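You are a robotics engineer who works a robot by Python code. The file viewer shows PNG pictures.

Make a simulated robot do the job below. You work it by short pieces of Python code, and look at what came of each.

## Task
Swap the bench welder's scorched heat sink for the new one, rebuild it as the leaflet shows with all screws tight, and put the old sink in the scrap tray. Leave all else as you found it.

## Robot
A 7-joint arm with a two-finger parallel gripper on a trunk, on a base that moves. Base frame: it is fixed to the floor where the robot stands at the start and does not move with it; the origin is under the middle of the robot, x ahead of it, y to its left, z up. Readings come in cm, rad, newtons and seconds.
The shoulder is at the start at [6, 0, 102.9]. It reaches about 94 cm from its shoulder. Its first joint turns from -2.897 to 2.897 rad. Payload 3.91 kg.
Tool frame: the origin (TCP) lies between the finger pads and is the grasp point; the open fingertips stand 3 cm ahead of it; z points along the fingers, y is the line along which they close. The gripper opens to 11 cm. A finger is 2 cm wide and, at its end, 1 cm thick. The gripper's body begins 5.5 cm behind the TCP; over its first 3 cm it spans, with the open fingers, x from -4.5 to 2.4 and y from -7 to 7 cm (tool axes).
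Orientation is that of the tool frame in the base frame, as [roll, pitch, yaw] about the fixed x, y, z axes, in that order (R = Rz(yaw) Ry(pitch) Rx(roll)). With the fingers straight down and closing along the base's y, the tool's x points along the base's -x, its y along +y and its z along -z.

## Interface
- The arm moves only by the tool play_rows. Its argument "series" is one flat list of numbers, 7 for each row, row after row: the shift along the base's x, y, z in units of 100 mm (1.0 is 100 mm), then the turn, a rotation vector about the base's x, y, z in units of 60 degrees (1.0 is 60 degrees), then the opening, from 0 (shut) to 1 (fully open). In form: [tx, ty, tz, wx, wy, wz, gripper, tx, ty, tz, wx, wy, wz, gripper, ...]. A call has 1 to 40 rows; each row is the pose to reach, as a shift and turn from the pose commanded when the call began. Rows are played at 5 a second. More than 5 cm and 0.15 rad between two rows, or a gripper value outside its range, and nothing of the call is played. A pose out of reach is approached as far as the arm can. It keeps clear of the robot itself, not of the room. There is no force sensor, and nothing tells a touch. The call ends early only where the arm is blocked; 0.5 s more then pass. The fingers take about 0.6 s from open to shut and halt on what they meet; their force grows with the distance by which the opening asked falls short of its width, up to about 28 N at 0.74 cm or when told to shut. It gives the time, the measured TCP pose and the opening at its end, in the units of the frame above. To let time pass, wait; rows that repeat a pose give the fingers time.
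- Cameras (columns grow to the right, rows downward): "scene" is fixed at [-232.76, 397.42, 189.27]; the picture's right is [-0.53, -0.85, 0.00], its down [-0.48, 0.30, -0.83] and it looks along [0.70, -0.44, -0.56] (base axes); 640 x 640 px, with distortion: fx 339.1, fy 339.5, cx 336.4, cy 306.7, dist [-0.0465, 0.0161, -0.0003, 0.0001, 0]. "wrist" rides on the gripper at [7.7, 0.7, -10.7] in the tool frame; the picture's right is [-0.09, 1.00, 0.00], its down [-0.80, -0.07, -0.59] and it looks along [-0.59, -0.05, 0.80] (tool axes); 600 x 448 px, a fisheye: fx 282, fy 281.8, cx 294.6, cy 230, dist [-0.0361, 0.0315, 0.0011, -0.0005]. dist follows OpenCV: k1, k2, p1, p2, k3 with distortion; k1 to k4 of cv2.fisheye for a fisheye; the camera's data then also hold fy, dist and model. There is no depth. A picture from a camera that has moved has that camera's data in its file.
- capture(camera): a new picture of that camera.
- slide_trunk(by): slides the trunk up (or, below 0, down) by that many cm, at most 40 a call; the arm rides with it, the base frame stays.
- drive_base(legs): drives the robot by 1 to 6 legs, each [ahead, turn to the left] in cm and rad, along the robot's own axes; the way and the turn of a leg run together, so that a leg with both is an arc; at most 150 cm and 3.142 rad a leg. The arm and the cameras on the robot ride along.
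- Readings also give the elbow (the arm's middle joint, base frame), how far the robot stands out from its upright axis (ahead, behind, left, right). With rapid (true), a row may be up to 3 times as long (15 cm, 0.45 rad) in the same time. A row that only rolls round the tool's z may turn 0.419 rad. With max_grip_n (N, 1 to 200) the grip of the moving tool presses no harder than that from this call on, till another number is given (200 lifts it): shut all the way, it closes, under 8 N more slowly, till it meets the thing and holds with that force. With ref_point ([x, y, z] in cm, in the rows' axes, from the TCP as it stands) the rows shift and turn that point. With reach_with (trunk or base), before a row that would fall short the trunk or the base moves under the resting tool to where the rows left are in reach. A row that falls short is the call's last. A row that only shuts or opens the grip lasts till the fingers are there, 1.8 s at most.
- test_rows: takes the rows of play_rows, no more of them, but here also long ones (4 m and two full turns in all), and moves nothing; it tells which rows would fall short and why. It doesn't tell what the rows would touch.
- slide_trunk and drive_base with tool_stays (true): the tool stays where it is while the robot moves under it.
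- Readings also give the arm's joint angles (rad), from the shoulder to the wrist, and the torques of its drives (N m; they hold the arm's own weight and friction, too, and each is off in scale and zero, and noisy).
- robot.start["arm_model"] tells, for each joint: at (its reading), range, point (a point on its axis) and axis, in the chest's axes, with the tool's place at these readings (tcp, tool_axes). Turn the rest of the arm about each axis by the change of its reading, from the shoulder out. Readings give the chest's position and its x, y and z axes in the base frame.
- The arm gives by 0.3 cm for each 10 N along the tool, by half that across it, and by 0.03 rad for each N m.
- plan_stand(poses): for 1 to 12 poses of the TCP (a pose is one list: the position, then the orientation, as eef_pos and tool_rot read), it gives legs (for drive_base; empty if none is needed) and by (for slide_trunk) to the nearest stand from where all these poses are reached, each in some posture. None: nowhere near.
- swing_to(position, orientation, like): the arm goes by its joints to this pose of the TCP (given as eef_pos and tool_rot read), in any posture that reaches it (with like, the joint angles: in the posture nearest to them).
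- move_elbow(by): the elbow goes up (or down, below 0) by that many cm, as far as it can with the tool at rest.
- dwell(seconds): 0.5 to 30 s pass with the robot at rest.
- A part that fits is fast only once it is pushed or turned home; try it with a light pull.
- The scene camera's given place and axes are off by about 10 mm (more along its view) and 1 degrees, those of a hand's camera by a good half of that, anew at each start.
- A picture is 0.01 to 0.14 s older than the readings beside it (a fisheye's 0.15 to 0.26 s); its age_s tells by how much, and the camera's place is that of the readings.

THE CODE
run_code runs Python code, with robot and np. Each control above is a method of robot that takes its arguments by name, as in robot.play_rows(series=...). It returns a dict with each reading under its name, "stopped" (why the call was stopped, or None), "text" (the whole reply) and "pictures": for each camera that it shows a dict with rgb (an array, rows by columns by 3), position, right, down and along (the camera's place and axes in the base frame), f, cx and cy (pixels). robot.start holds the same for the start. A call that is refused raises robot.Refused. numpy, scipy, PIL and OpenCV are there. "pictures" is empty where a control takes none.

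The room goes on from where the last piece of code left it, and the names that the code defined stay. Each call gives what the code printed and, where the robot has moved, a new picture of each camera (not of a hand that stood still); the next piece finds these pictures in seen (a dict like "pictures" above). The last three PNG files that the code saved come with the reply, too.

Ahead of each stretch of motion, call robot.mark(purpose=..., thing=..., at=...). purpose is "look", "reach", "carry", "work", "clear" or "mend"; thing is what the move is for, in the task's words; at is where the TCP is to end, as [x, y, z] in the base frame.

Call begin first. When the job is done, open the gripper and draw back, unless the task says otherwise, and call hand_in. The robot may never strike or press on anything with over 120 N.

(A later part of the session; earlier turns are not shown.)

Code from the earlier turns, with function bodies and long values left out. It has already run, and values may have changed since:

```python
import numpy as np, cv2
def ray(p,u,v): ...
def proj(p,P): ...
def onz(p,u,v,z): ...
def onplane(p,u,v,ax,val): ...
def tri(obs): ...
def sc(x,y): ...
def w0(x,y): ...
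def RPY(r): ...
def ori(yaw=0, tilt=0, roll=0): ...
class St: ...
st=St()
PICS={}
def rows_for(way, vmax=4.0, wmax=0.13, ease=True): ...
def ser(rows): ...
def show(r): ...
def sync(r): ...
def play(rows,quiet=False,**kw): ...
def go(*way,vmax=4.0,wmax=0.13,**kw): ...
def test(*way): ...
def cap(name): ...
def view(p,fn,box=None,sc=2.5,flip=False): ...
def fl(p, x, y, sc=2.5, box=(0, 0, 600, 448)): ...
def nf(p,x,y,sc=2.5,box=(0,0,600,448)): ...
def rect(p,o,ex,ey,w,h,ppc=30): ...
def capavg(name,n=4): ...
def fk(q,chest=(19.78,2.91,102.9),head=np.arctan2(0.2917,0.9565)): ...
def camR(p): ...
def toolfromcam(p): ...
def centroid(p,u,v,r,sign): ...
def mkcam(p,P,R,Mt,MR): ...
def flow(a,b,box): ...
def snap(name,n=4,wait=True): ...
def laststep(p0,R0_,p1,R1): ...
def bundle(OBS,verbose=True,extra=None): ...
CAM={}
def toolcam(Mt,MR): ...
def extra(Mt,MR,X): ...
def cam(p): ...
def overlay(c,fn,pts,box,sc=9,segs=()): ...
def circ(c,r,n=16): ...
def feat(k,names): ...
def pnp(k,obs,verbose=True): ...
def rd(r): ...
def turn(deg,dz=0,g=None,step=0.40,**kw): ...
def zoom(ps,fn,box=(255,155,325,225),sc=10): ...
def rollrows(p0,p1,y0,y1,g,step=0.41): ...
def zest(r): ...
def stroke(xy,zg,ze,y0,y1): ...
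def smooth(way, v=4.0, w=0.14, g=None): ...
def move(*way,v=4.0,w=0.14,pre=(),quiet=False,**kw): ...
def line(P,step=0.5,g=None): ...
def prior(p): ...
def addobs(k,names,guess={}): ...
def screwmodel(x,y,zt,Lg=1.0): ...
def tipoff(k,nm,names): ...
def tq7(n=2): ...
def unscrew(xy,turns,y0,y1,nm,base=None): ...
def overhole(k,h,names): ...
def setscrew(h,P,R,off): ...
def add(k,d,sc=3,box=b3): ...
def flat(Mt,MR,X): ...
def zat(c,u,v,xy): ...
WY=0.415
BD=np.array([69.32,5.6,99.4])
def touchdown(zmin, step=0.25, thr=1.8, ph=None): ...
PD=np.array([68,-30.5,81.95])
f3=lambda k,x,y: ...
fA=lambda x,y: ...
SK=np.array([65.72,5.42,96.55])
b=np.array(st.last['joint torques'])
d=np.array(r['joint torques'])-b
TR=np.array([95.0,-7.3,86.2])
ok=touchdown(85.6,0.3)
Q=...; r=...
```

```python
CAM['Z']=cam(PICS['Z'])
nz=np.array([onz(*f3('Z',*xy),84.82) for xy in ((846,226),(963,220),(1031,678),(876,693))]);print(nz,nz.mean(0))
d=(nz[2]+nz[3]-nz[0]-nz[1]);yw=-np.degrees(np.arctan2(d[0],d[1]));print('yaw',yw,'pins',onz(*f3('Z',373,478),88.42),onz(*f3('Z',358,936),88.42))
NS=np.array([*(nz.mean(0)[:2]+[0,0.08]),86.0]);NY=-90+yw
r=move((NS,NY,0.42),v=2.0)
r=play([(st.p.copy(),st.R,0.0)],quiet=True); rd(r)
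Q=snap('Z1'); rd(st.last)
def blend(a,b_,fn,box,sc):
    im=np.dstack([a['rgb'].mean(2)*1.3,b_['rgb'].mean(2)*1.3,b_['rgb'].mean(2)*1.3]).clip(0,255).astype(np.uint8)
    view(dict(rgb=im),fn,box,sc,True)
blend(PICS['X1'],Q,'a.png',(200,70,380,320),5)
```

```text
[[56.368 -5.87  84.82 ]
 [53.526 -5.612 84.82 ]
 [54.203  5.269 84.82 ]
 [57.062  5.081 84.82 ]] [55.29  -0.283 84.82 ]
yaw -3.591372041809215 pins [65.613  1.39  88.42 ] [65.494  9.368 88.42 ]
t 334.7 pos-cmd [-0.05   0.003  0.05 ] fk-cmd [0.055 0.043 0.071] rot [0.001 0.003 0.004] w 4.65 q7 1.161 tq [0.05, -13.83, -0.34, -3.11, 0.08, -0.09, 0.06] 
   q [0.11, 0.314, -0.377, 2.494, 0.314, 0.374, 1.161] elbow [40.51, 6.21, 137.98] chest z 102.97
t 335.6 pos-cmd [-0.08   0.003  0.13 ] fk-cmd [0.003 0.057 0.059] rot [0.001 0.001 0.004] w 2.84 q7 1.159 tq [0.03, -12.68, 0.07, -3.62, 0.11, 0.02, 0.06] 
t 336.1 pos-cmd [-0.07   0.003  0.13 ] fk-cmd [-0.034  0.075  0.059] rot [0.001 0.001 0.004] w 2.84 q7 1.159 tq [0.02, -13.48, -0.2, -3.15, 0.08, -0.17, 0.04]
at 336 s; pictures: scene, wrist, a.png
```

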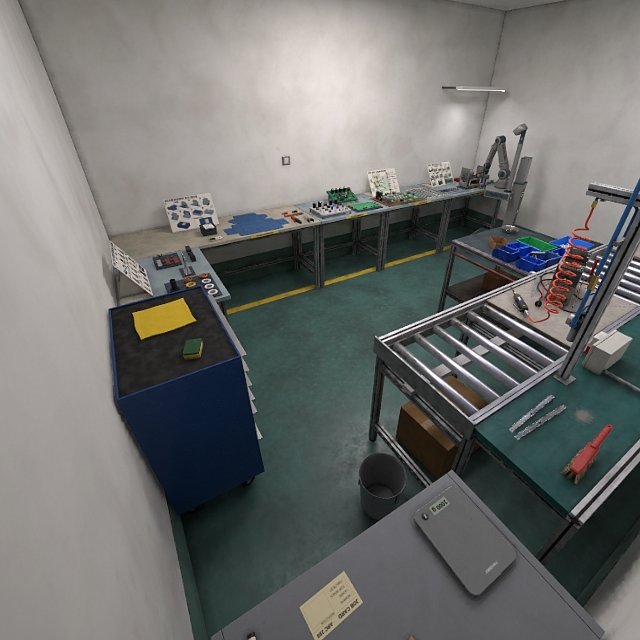

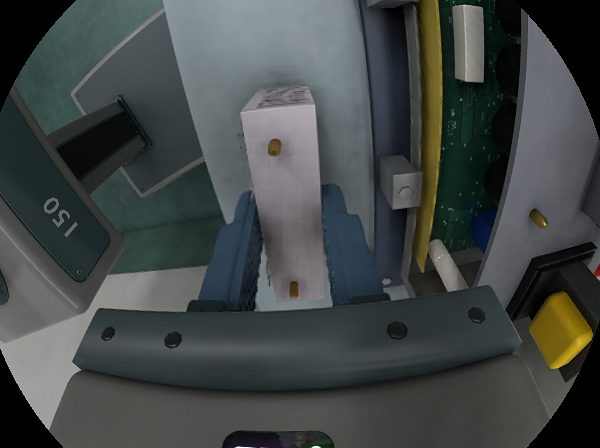

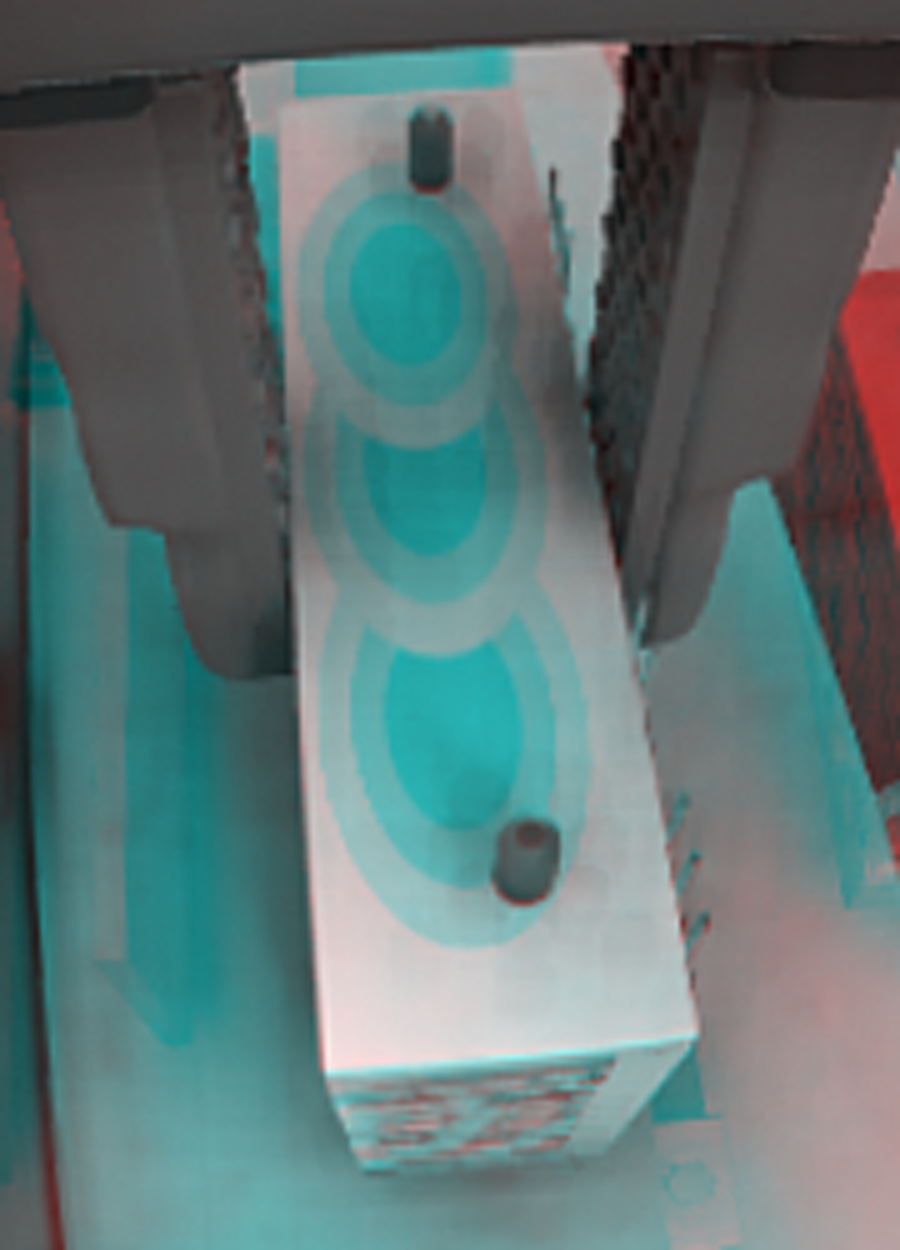

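```python
robot.mark(purpose='carry',thing='new heat sink',at=list(SK))
r=move((NS+[0.2,0.5,8],NY),([56.5,5.4,100],-90+WY),([65.72,5.46,100],-90+WY),([65.72,5.46,98.05],-90+WY),v=3.0)
Q=snap('Z2'); rd(st.last)
blend(PICS['X2'],Q,'a.png',(200,0,480,320),4)
def shift(a,b_,box):
    ga=cv2.GaussianBlur(a['rgb'].astype(np.float32).mean(2),(0,0),0.7);gb=cv2.GaussianBlur(b_['rgb'].astype(np.float32).mean(2),(0,0),0.7)
    t=ga[box[1]:box[3],box[0]:box[2]];m=12
    x0,y0=max(0,box[0]-m),max(0,box[1]-m)
    s_=gb[y0:box[3]+m,x0:box[2]+m];c=cv2.matchTemplate(s_,t,cv2.TM_CCOEFF_NORMED);_,mx,_,(i,j)=cv2.minMaxLoc(c)
    sub=lambda l,c0,r_:0.5*(l-r_)/(l-2*c0+r_)
    dx=sub(c[j,i-1],c[j,i],c[j,i+1]) if 0<i<c.shape[1]-1 else 0;dy=sub(c[j-1,i],c[j,i],c[j+1,i]) if 0<j<c.shape[0]-1 else 0
    return round(float(x0+i+dx-box[0]),2),round(float(y0+j+dy-box[1]),2),round(mx,2)
for nm,bx in dict(coil=(300,16,385,60),rearstudN=(432,120,456,142),rearstudF=(410,248,430,270),ownN=(266,138,284,160),ownF=(286,280,302,300)).items(): print(nm,shift(PICS['X2'],Q,bx))
```

```text
t 338.5 pos-cmd [-0.03 -0.04  0.11] fk-cmd [0.034 0.067 0.074] rot [-0.005 -0.001  0.003] w 2.84 q7 1.468 tq [0.12, -16.35, -0.64, -6.89, 0.03, -0.01, 0.02] 
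   q [-0.103, 0.229, -0.422, 2.091, 0.119, 0.843, 1.468] elbow [37.05, 7.43, 139.19] chest z 102.97
t 339.0 pos-cmd [-0.06 -0.05  0.15] fk-cmd [-0.009  0.04   0.075] rot [-0.005 -0.001  0.003] w 2.84 q7 1.47 tq [-0.32, -15.88, -0.61, -7.03, 0.0, -0.07, 0.08] 
coil (-0.02, 0.1, 0.99)
rearstudN (-0.35, 0.36, 0.99)
rearstudF (-0.23, -0.41, 0.98)
ownN (-0.68, -2.22, 0.66)
ownF (-0.19, -0.31, 0.93)
at 339 s; pictures: scene, wrist, a.png
```

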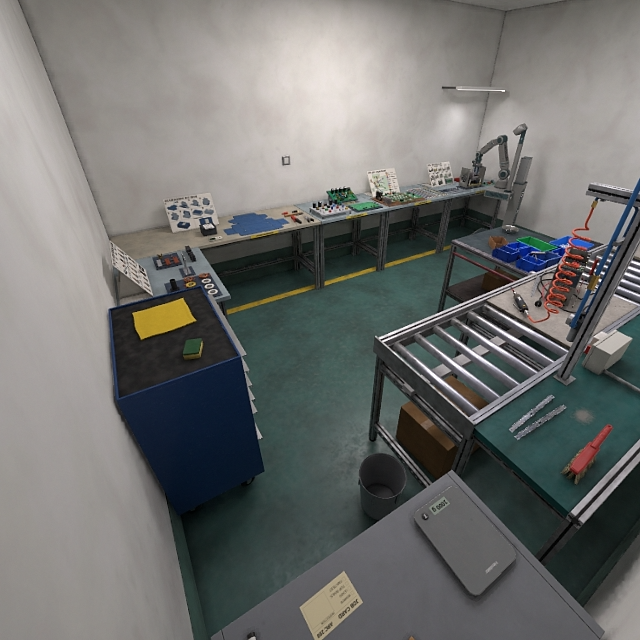

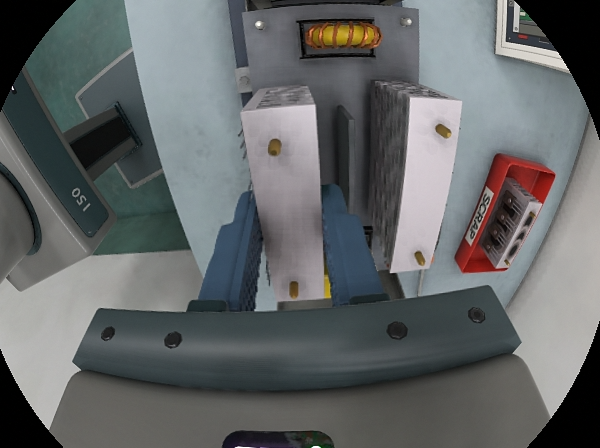

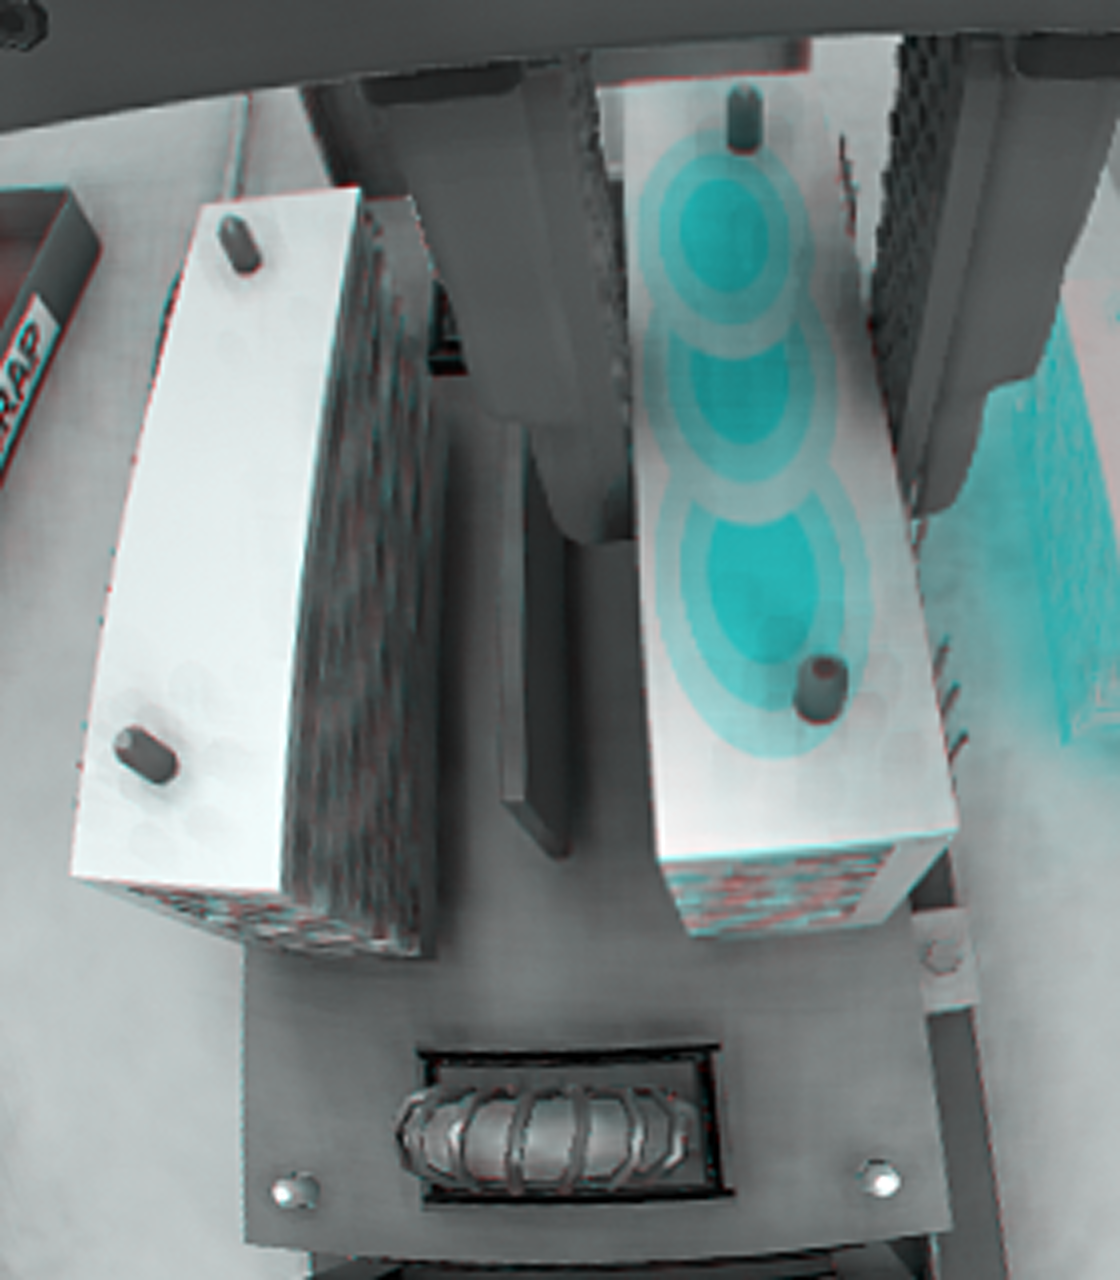

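```python
r=play(line([65.72,5.46,96.9],0.3),quiet=True); rd(r)
if zest(r)[2]-96.9<0.22:
    touchdown(96.2,0.35)
Q=snap('Z3'); rd(st.last)
blend(PICS['X1'],Q,'a.png',(200,0,480,320),4)
```

```text
t 340.2 pos-cmd [-0.03 -0.01  0.31] fk-cmd [0.059 0.036 0.044] rot [-0.005  0.002  0.001] w 2.84 q7 1.457 tq [-0.19, -16.22, -0.47, -7.28, -0.07, -0.05, 0.07] 
z 96.55 dz 0.13 dtq [0.54 0.69]
z 96.2 dz 0.41 dtq [4.1  2.41]
t 341.9 pos-cmd [-0.12  0.02  0.45] fk-cmd [0.004 0.011 0.393] rot [-0.002  0.001  0.001] w 2.84 q7 1.447 tq [-0.12, -12.12, 0.02, -5.21, 0.16, -0.2, 0.01]
at 342 s; pictures: scene, wrist, a.png
```

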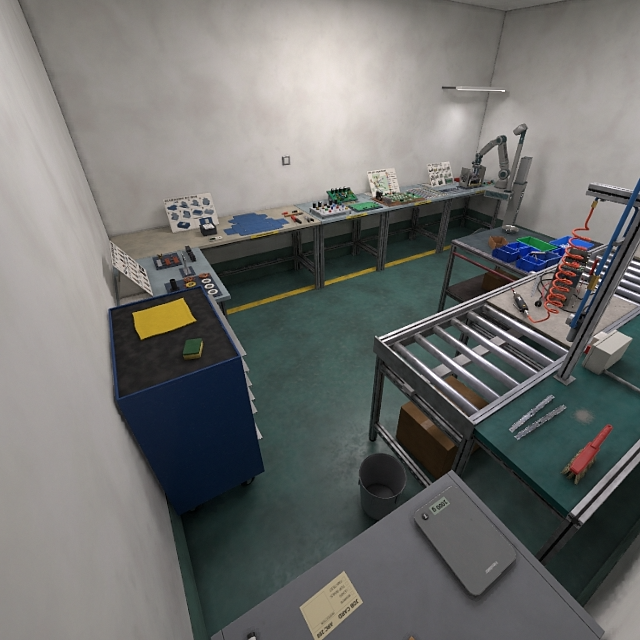

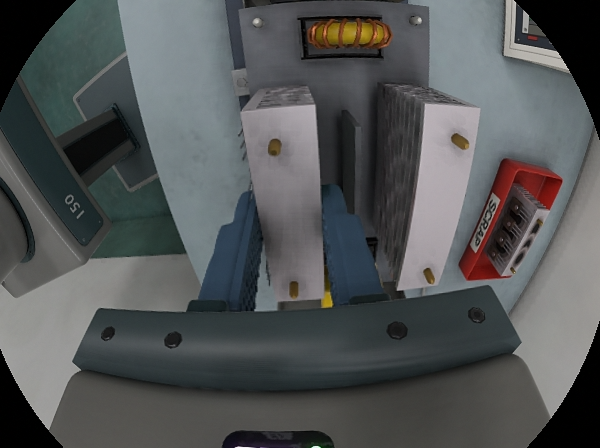

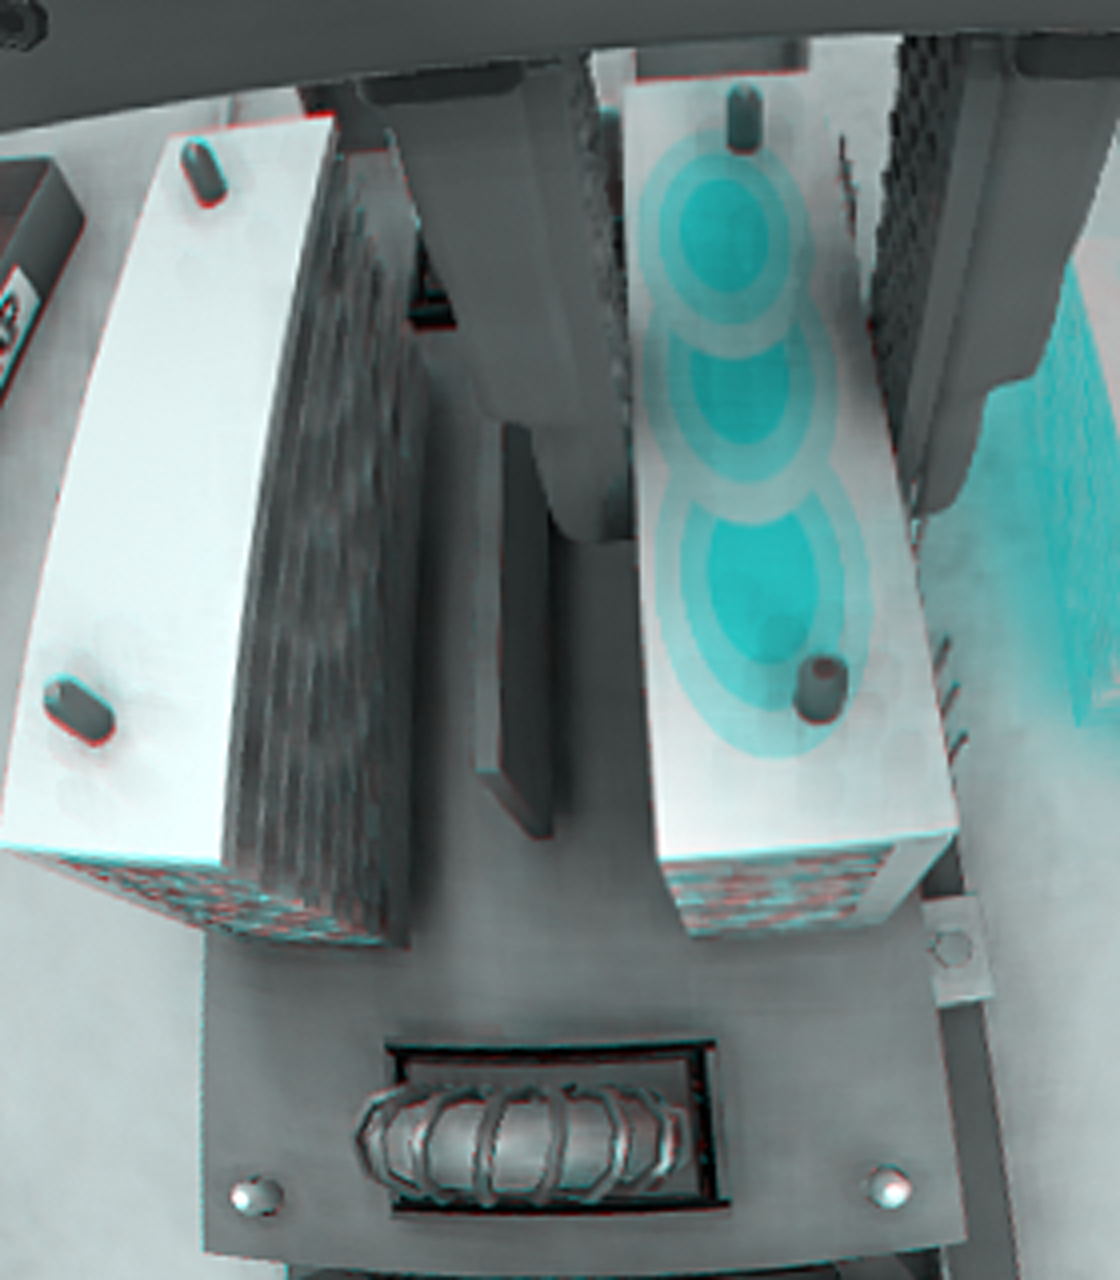

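```python
p0=np.array([65.72,5.46,96.5])
robot.mark(purpose='reach',thing='top board',at=list(PD))
r=move(([66,3,109.5],-90+WY),([68,-30.5,109],-90+WY,0.41),(PD+[0,0,4],-90+WY,0.41),(PD+[0,0,1.6],-90+WY,0.41),pre=[(p0,st.R,0.42)]+[(p0+[0,0,z],st.R,0.42) for z in (0.0,1.5,4)])
Q=snap('B1'); rd(st.last); view(Q,'b.png',(0,0,600,320),3,True)
```

```text
t 346.9 pos-cmd [-0.08 -0.08  0.14] fk-cmd [ 0.009 -0.084  0.041] rot [-0.     0.001  0.003] w 4.58 q7 0.494 tq [-0.29, -25.44, -2.62, -5.17, 0.03, -0.11, 0.08] 
   q [0.653, 0.826, -0.487, 1.644, 0.503, 0.801, 0.494] elbow [52.92, -7.38, 126.17] chest z 102.89
t 347.4 pos-cmd [-0.08 -0.08  0.16] fk-cmd [0.08  0.001 0.041] rot [-0.     0.001  0.003] w 4.58 q7 0.494 tq [-0.2, -25.31, -2.52, -5.4, -0.03, -0.04, 0.08]
at 347 s; pictures: scene, wrist, b.png
```

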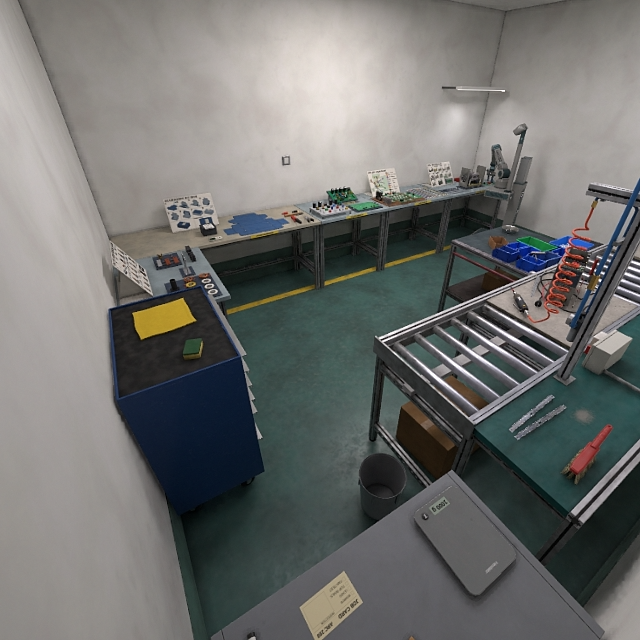

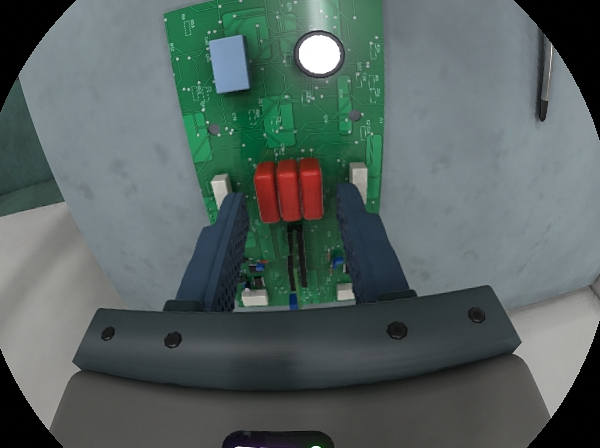

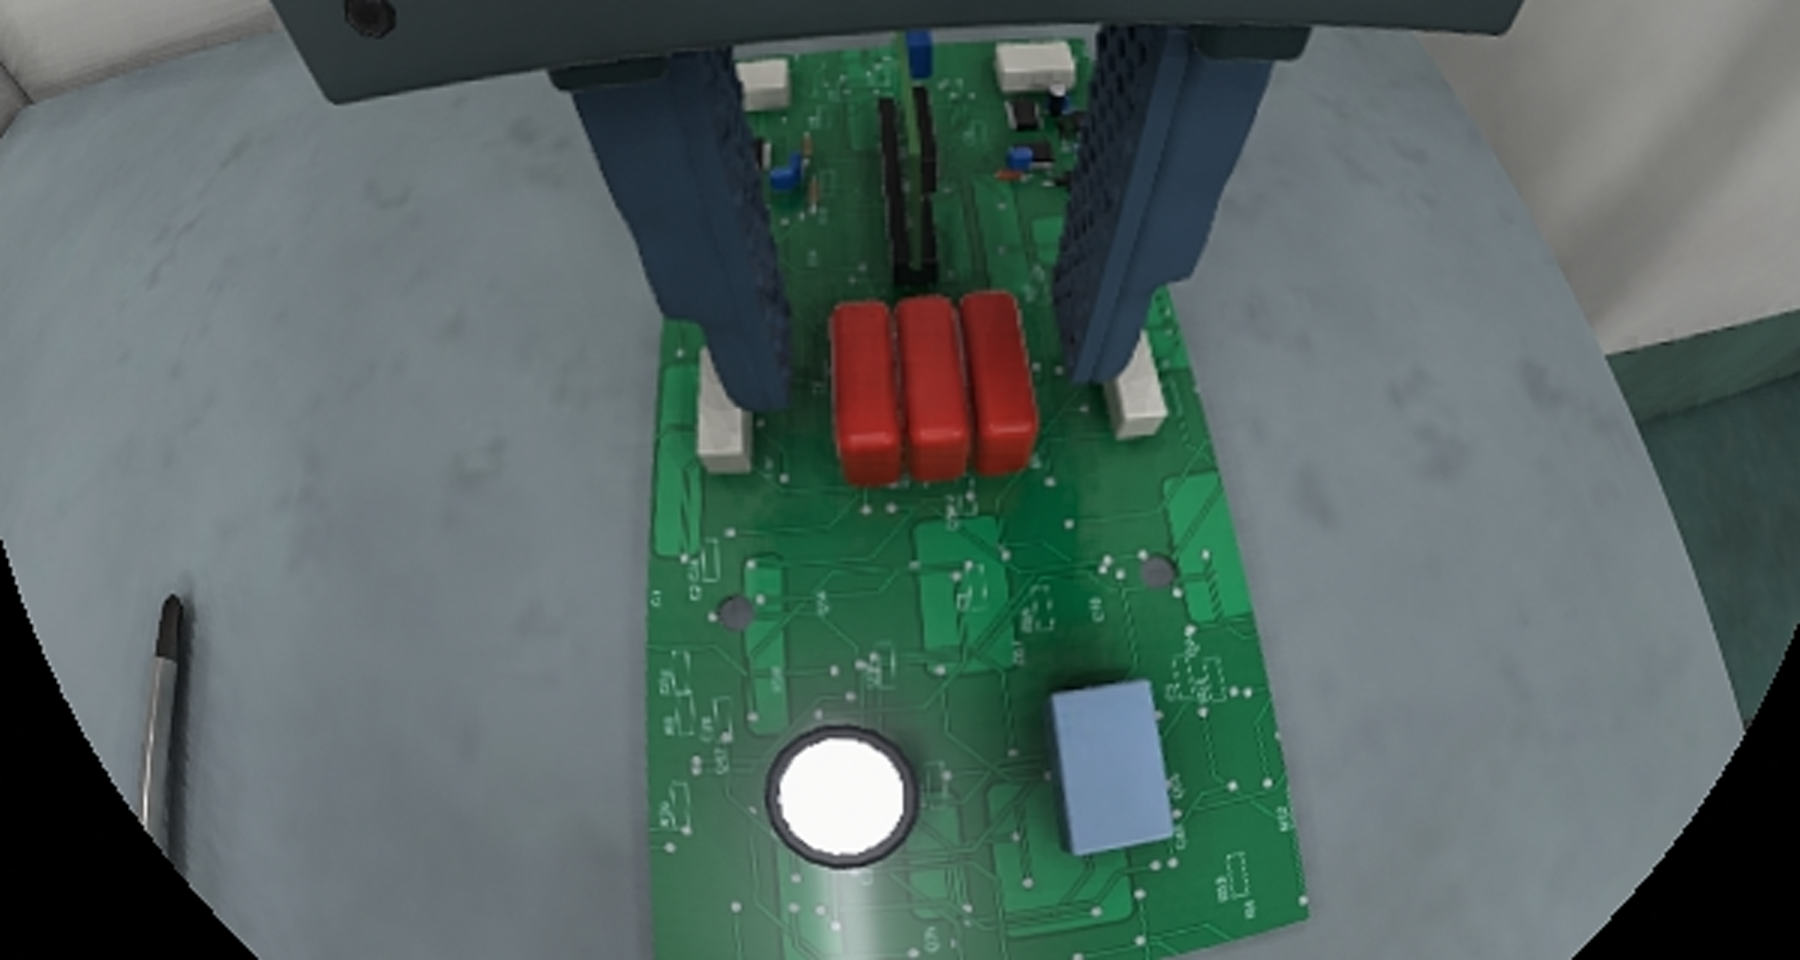

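```python
r=play(line(PD,0.6,0.40)+[(PD.copy(),st.R,0.0)],quiet=True); rd(r)
Q=snap('B2')
for nm,bx in dict(holeF=(196,126,220,150),holeB=(352,112,376,136),blue=(196,28,254,104),cap=(292,24,360,88),red=(250,165,332,245)).items(): print(nm,shift(PICS['W'],Q,bx))
if abs(r['gripper_width']-3.53)<0.2:
    robot.mark(purpose='carry',thing='top board',at=list(BD))
    r=move((PD+[0,0,28],-90+WY),(BD+[0,0,10.5],-90+WY),(BD+[0,0,4],-90+WY),(BD+[0,0,1.3],-90+WY),v=3.5)
    Q=snap('B3'); rd(st.last)
    zoom([PICS['V3'],PICS['B3']],'a.png',(180,100,400,170),4); blend(PICS['V3'],Q,'b.png',(100,0,540,300),3.5)
```

```text
t 348.8 pos-cmd [0.04 0.05 0.13] fk-cmd [-0.026 -0.036  0.103] rot [-0.     0.001  0.001] w 3.52 q7 0.485 tq [-0.26, -24.71, -2.56, -5.44, -0.08, 0.1, 0.1] 
holeF (0.31, -0.3, 0.96)
holeB (-0.43, -0.4, 0.9)
blue (0.17, 0.04, 1.0)
cap (-0.44, -0.04, 1.0)
red (0.02, -0.56, 0.98)
t 354.2 pos-cmd [ 0.02 -0.08  0.06] fk-cmd [-0.052 -0.028  0.051] rot [-0.     0.001  0.002] w 3.52 q7 1.447 tq [-0.73, -17.04, -0.64, -7.4, -0.08, -0.07, 0.08] 
   q [-0.106, 0.276, -0.447, 1.943, 0.147, 0.953, 1.447] elbow [38.48, 8.72, 138.53] chest z 102.89
t 354.7 pos-cmd [ 0.03 -0.06  0.05] fk-cmd [-0.06  -0.062 -0.03 ] rot [ 0.    -0.002  0.002] w 3.52 q7 1.447 tq [0.03, -17.04, -0.68, -7.36, -0.02, -0.03, 0.05]
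at 355 s; pictures: scene, wrist, a.png, b.png
```

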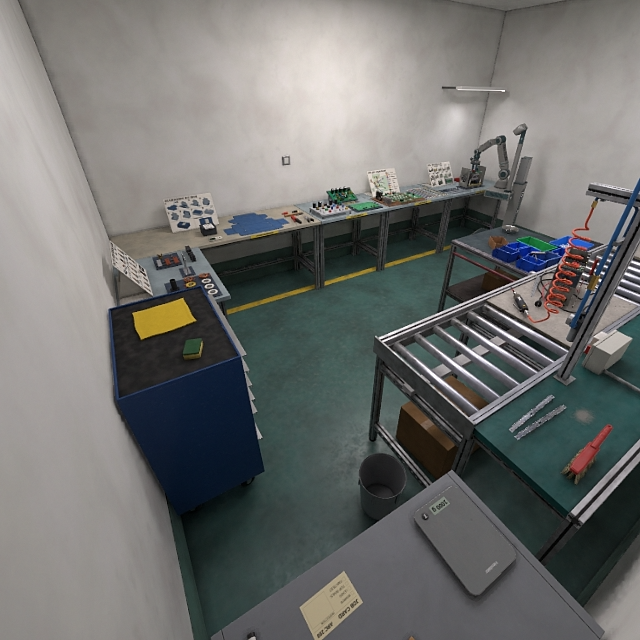

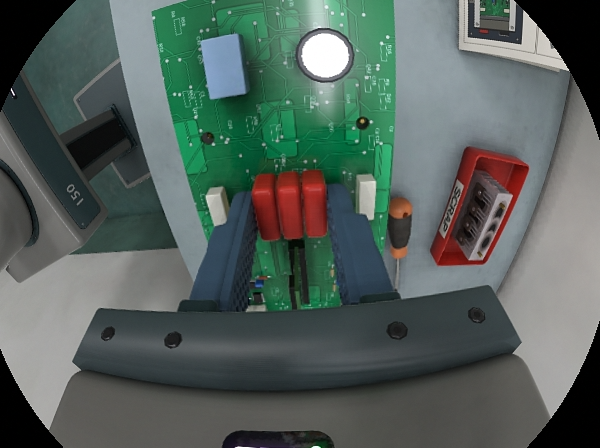

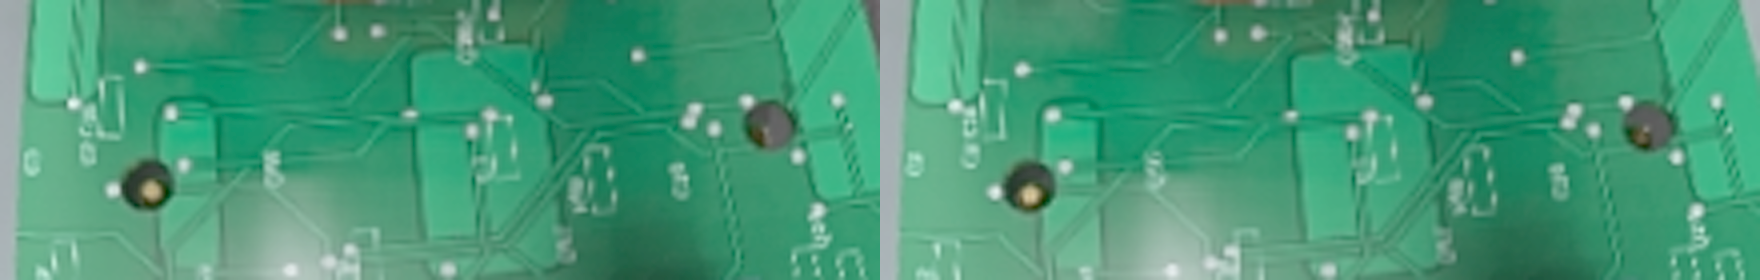

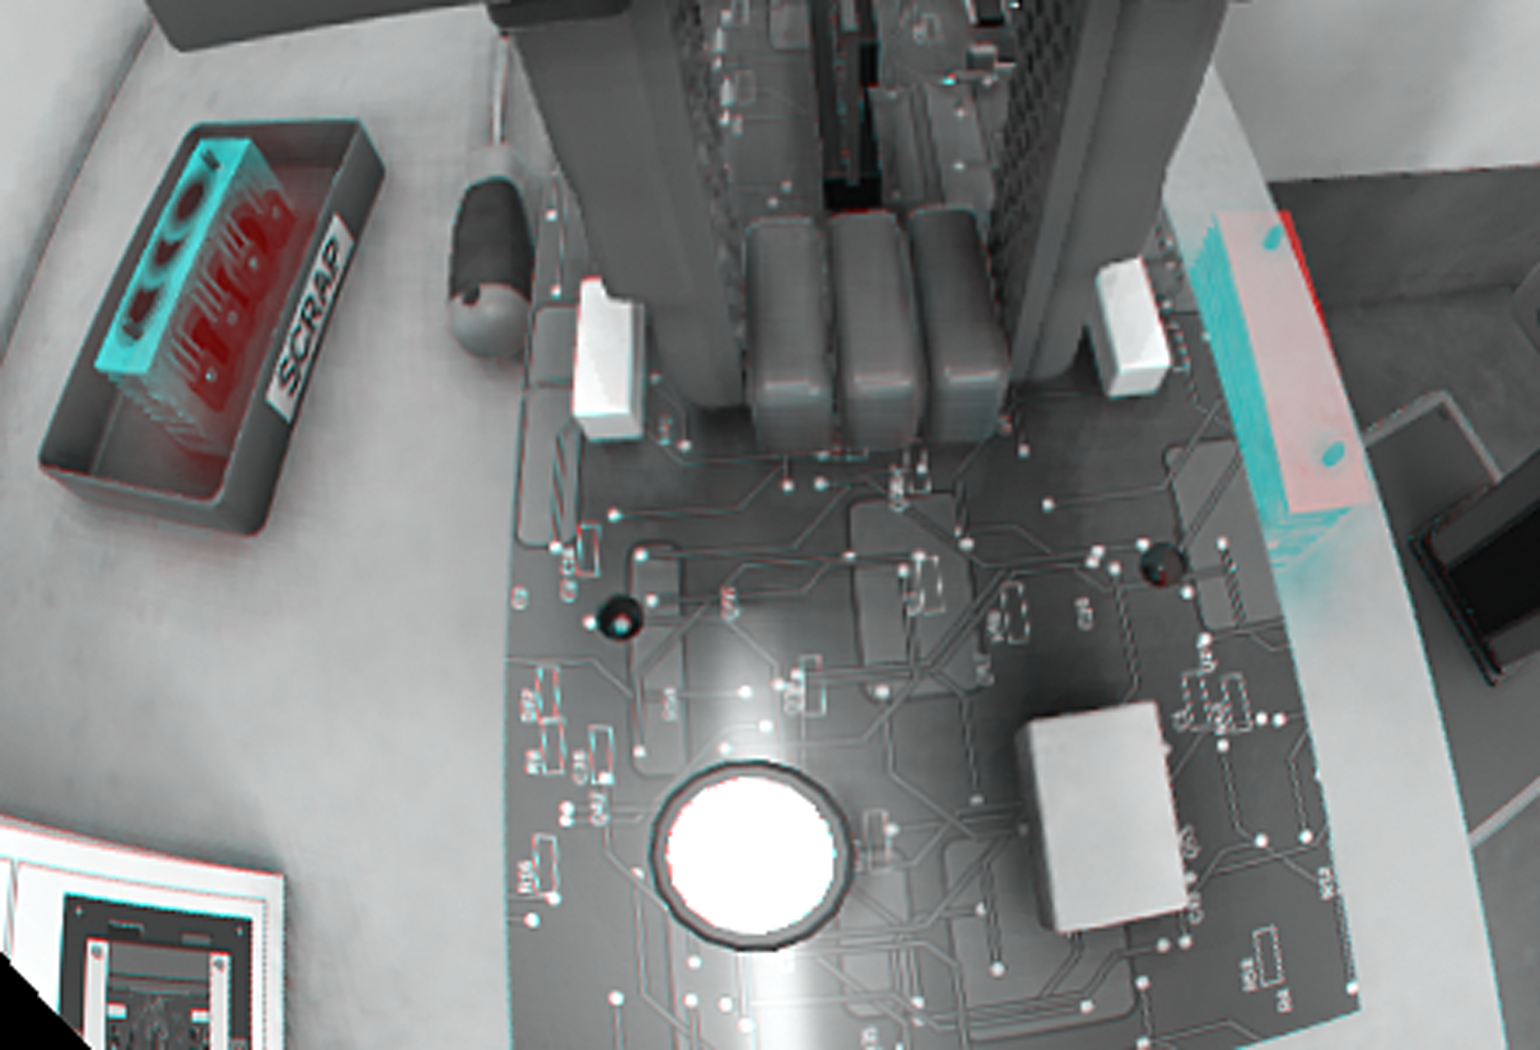

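```python
r=play(line(BD+[0,0,0.35],0.3),quiet=True); rd(r)
if zest(r)[2]-st.p[2]<0.22:
    touchdown(99.1,0.33)
Q=snap('B4'); rd(st.last)
zoom([PICS['V2'],PICS['B4']],'a.png',(180,100,400,170),4); blend(PICS['V2'],Q,'b.png',(100,0,540,300),3.5)
```

```text
t 355.8 pos-cmd [-0.09 -0.01  0.08] fk-cmd [-0.081  0.102 -0.008] rot [-0.     0.001  0.002] w 3.52 q7 1.442 tq [-0.56, -17.01, -0.67, -6.95, -0.03, -0.07, 0.07] 
z 99.42 dz 0.15 dtq [1.44 0.44]
t 356.8 pos-cmd [-0.15  0.01  0.26] fk-cmd [-0.092  0.027  0.105] rot [0.004 0.002 0.001] w 3.52 q7 1.436 tq [-0.02, -16.09, -0.76, -6.46, -0.13, -0.08, 0.06]
at 357 s; pictures: scene, wrist, a.png, b.png
```

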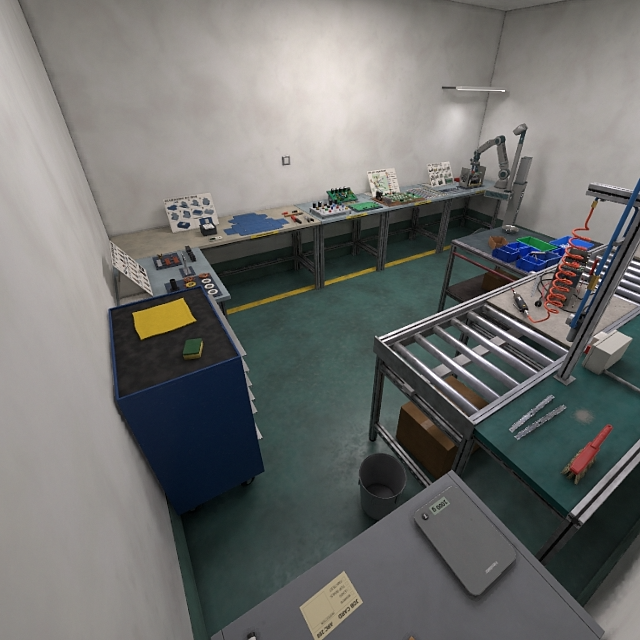

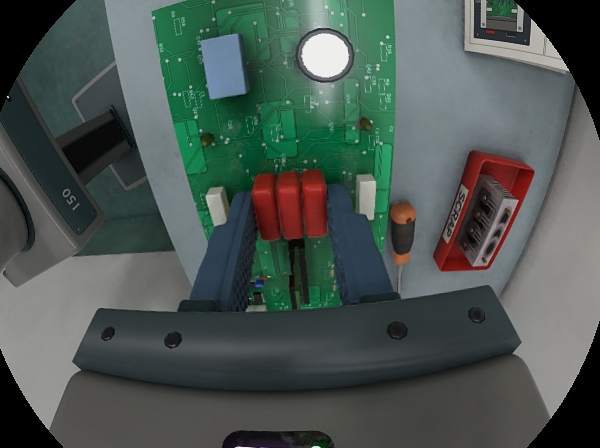

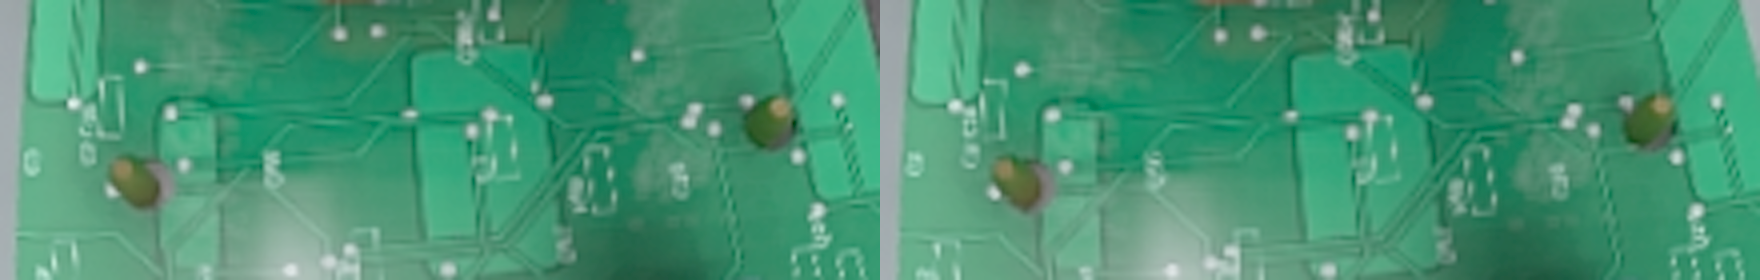

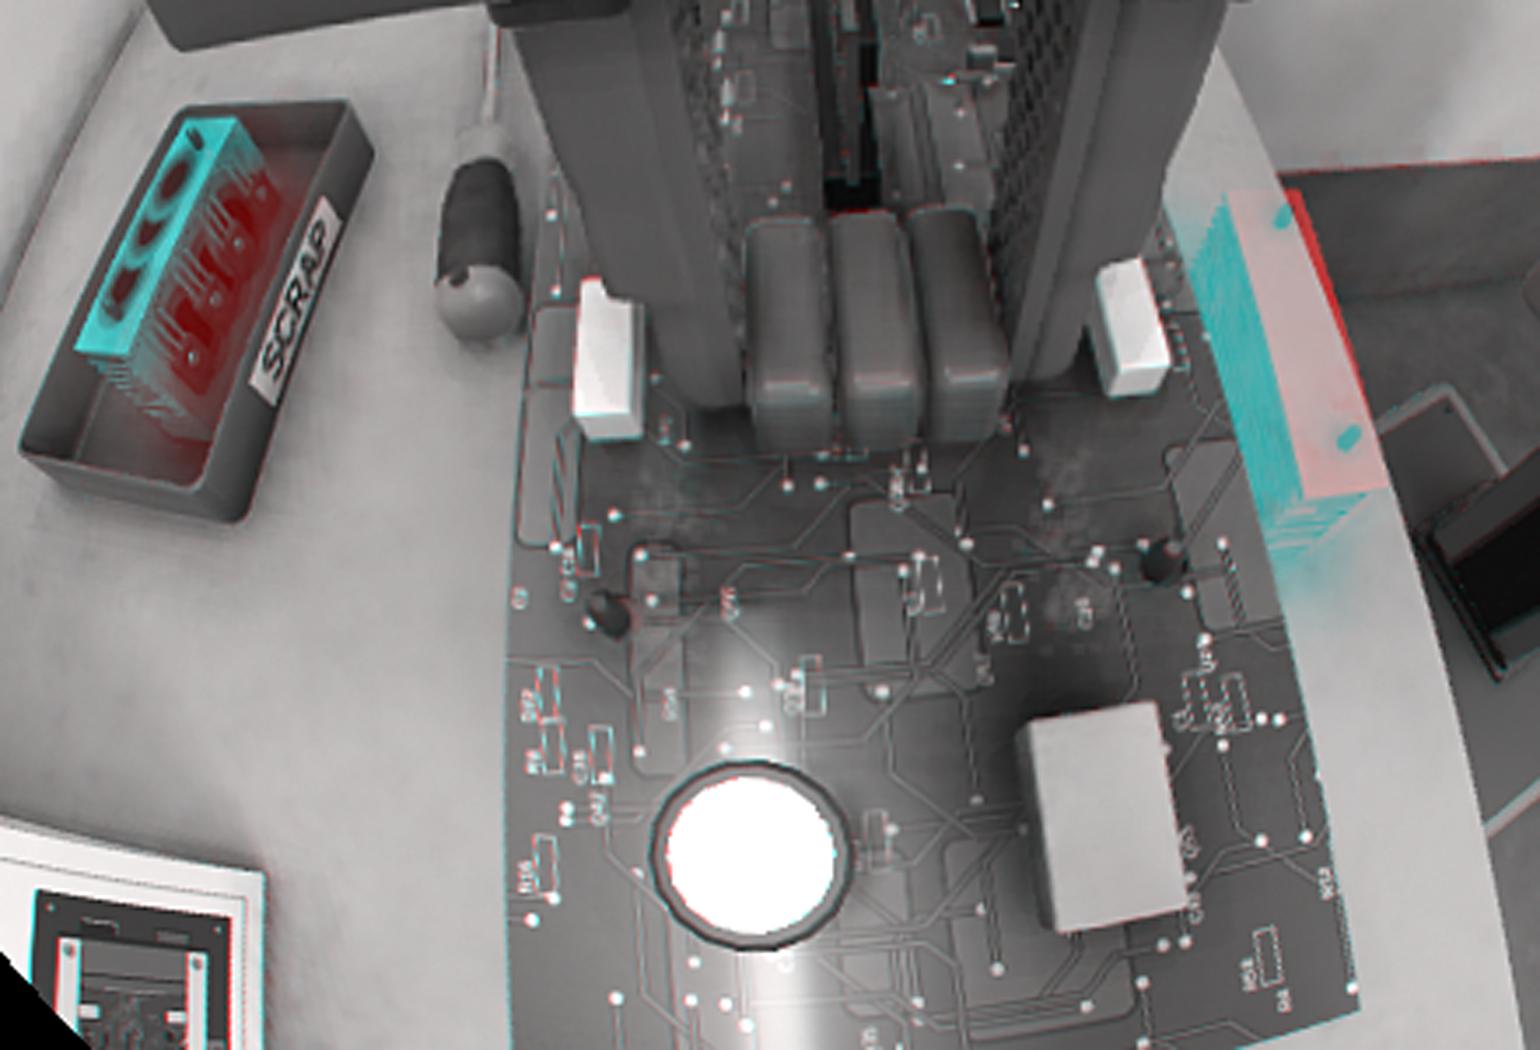

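```python
p0=st.p.copy()
robot.mark(purpose='reach',thing='rear rail',at=[60.7,42.5,81.25])
r=move(([69,8,109],-90+WY,0.4),([67.5,18,110],-90+WY,0.36),pre=[(p0,st.R,0.4)]+[(p0+[0,0,z],st.R,0.4) for z in (0.0,1.2,3)])
Q=snap('C1'); view(Q,'b.png',(0,0,600,320),3,True); view(Q,'a.png',(190,80,450,200),6,True)
```

```text
t 359.7 pos-cmd [0.03 0.01 0.17] fk-cmd [-0.047  0.083  0.124] rot [-0.001 -0.004  0.002] w 3.99 q7 1.813 tq [0.3, -14.53, -0.28, -7.22, 0.03, -0.12, 0.03] 
   q [-0.323, 0.175, -0.351, 1.773, 0.061, 1.203, 1.813] elbow [34.45, 9.59, 139.67] chest z 102.89
at 360 s; pictures: scene, wrist, b.png, a.png
```

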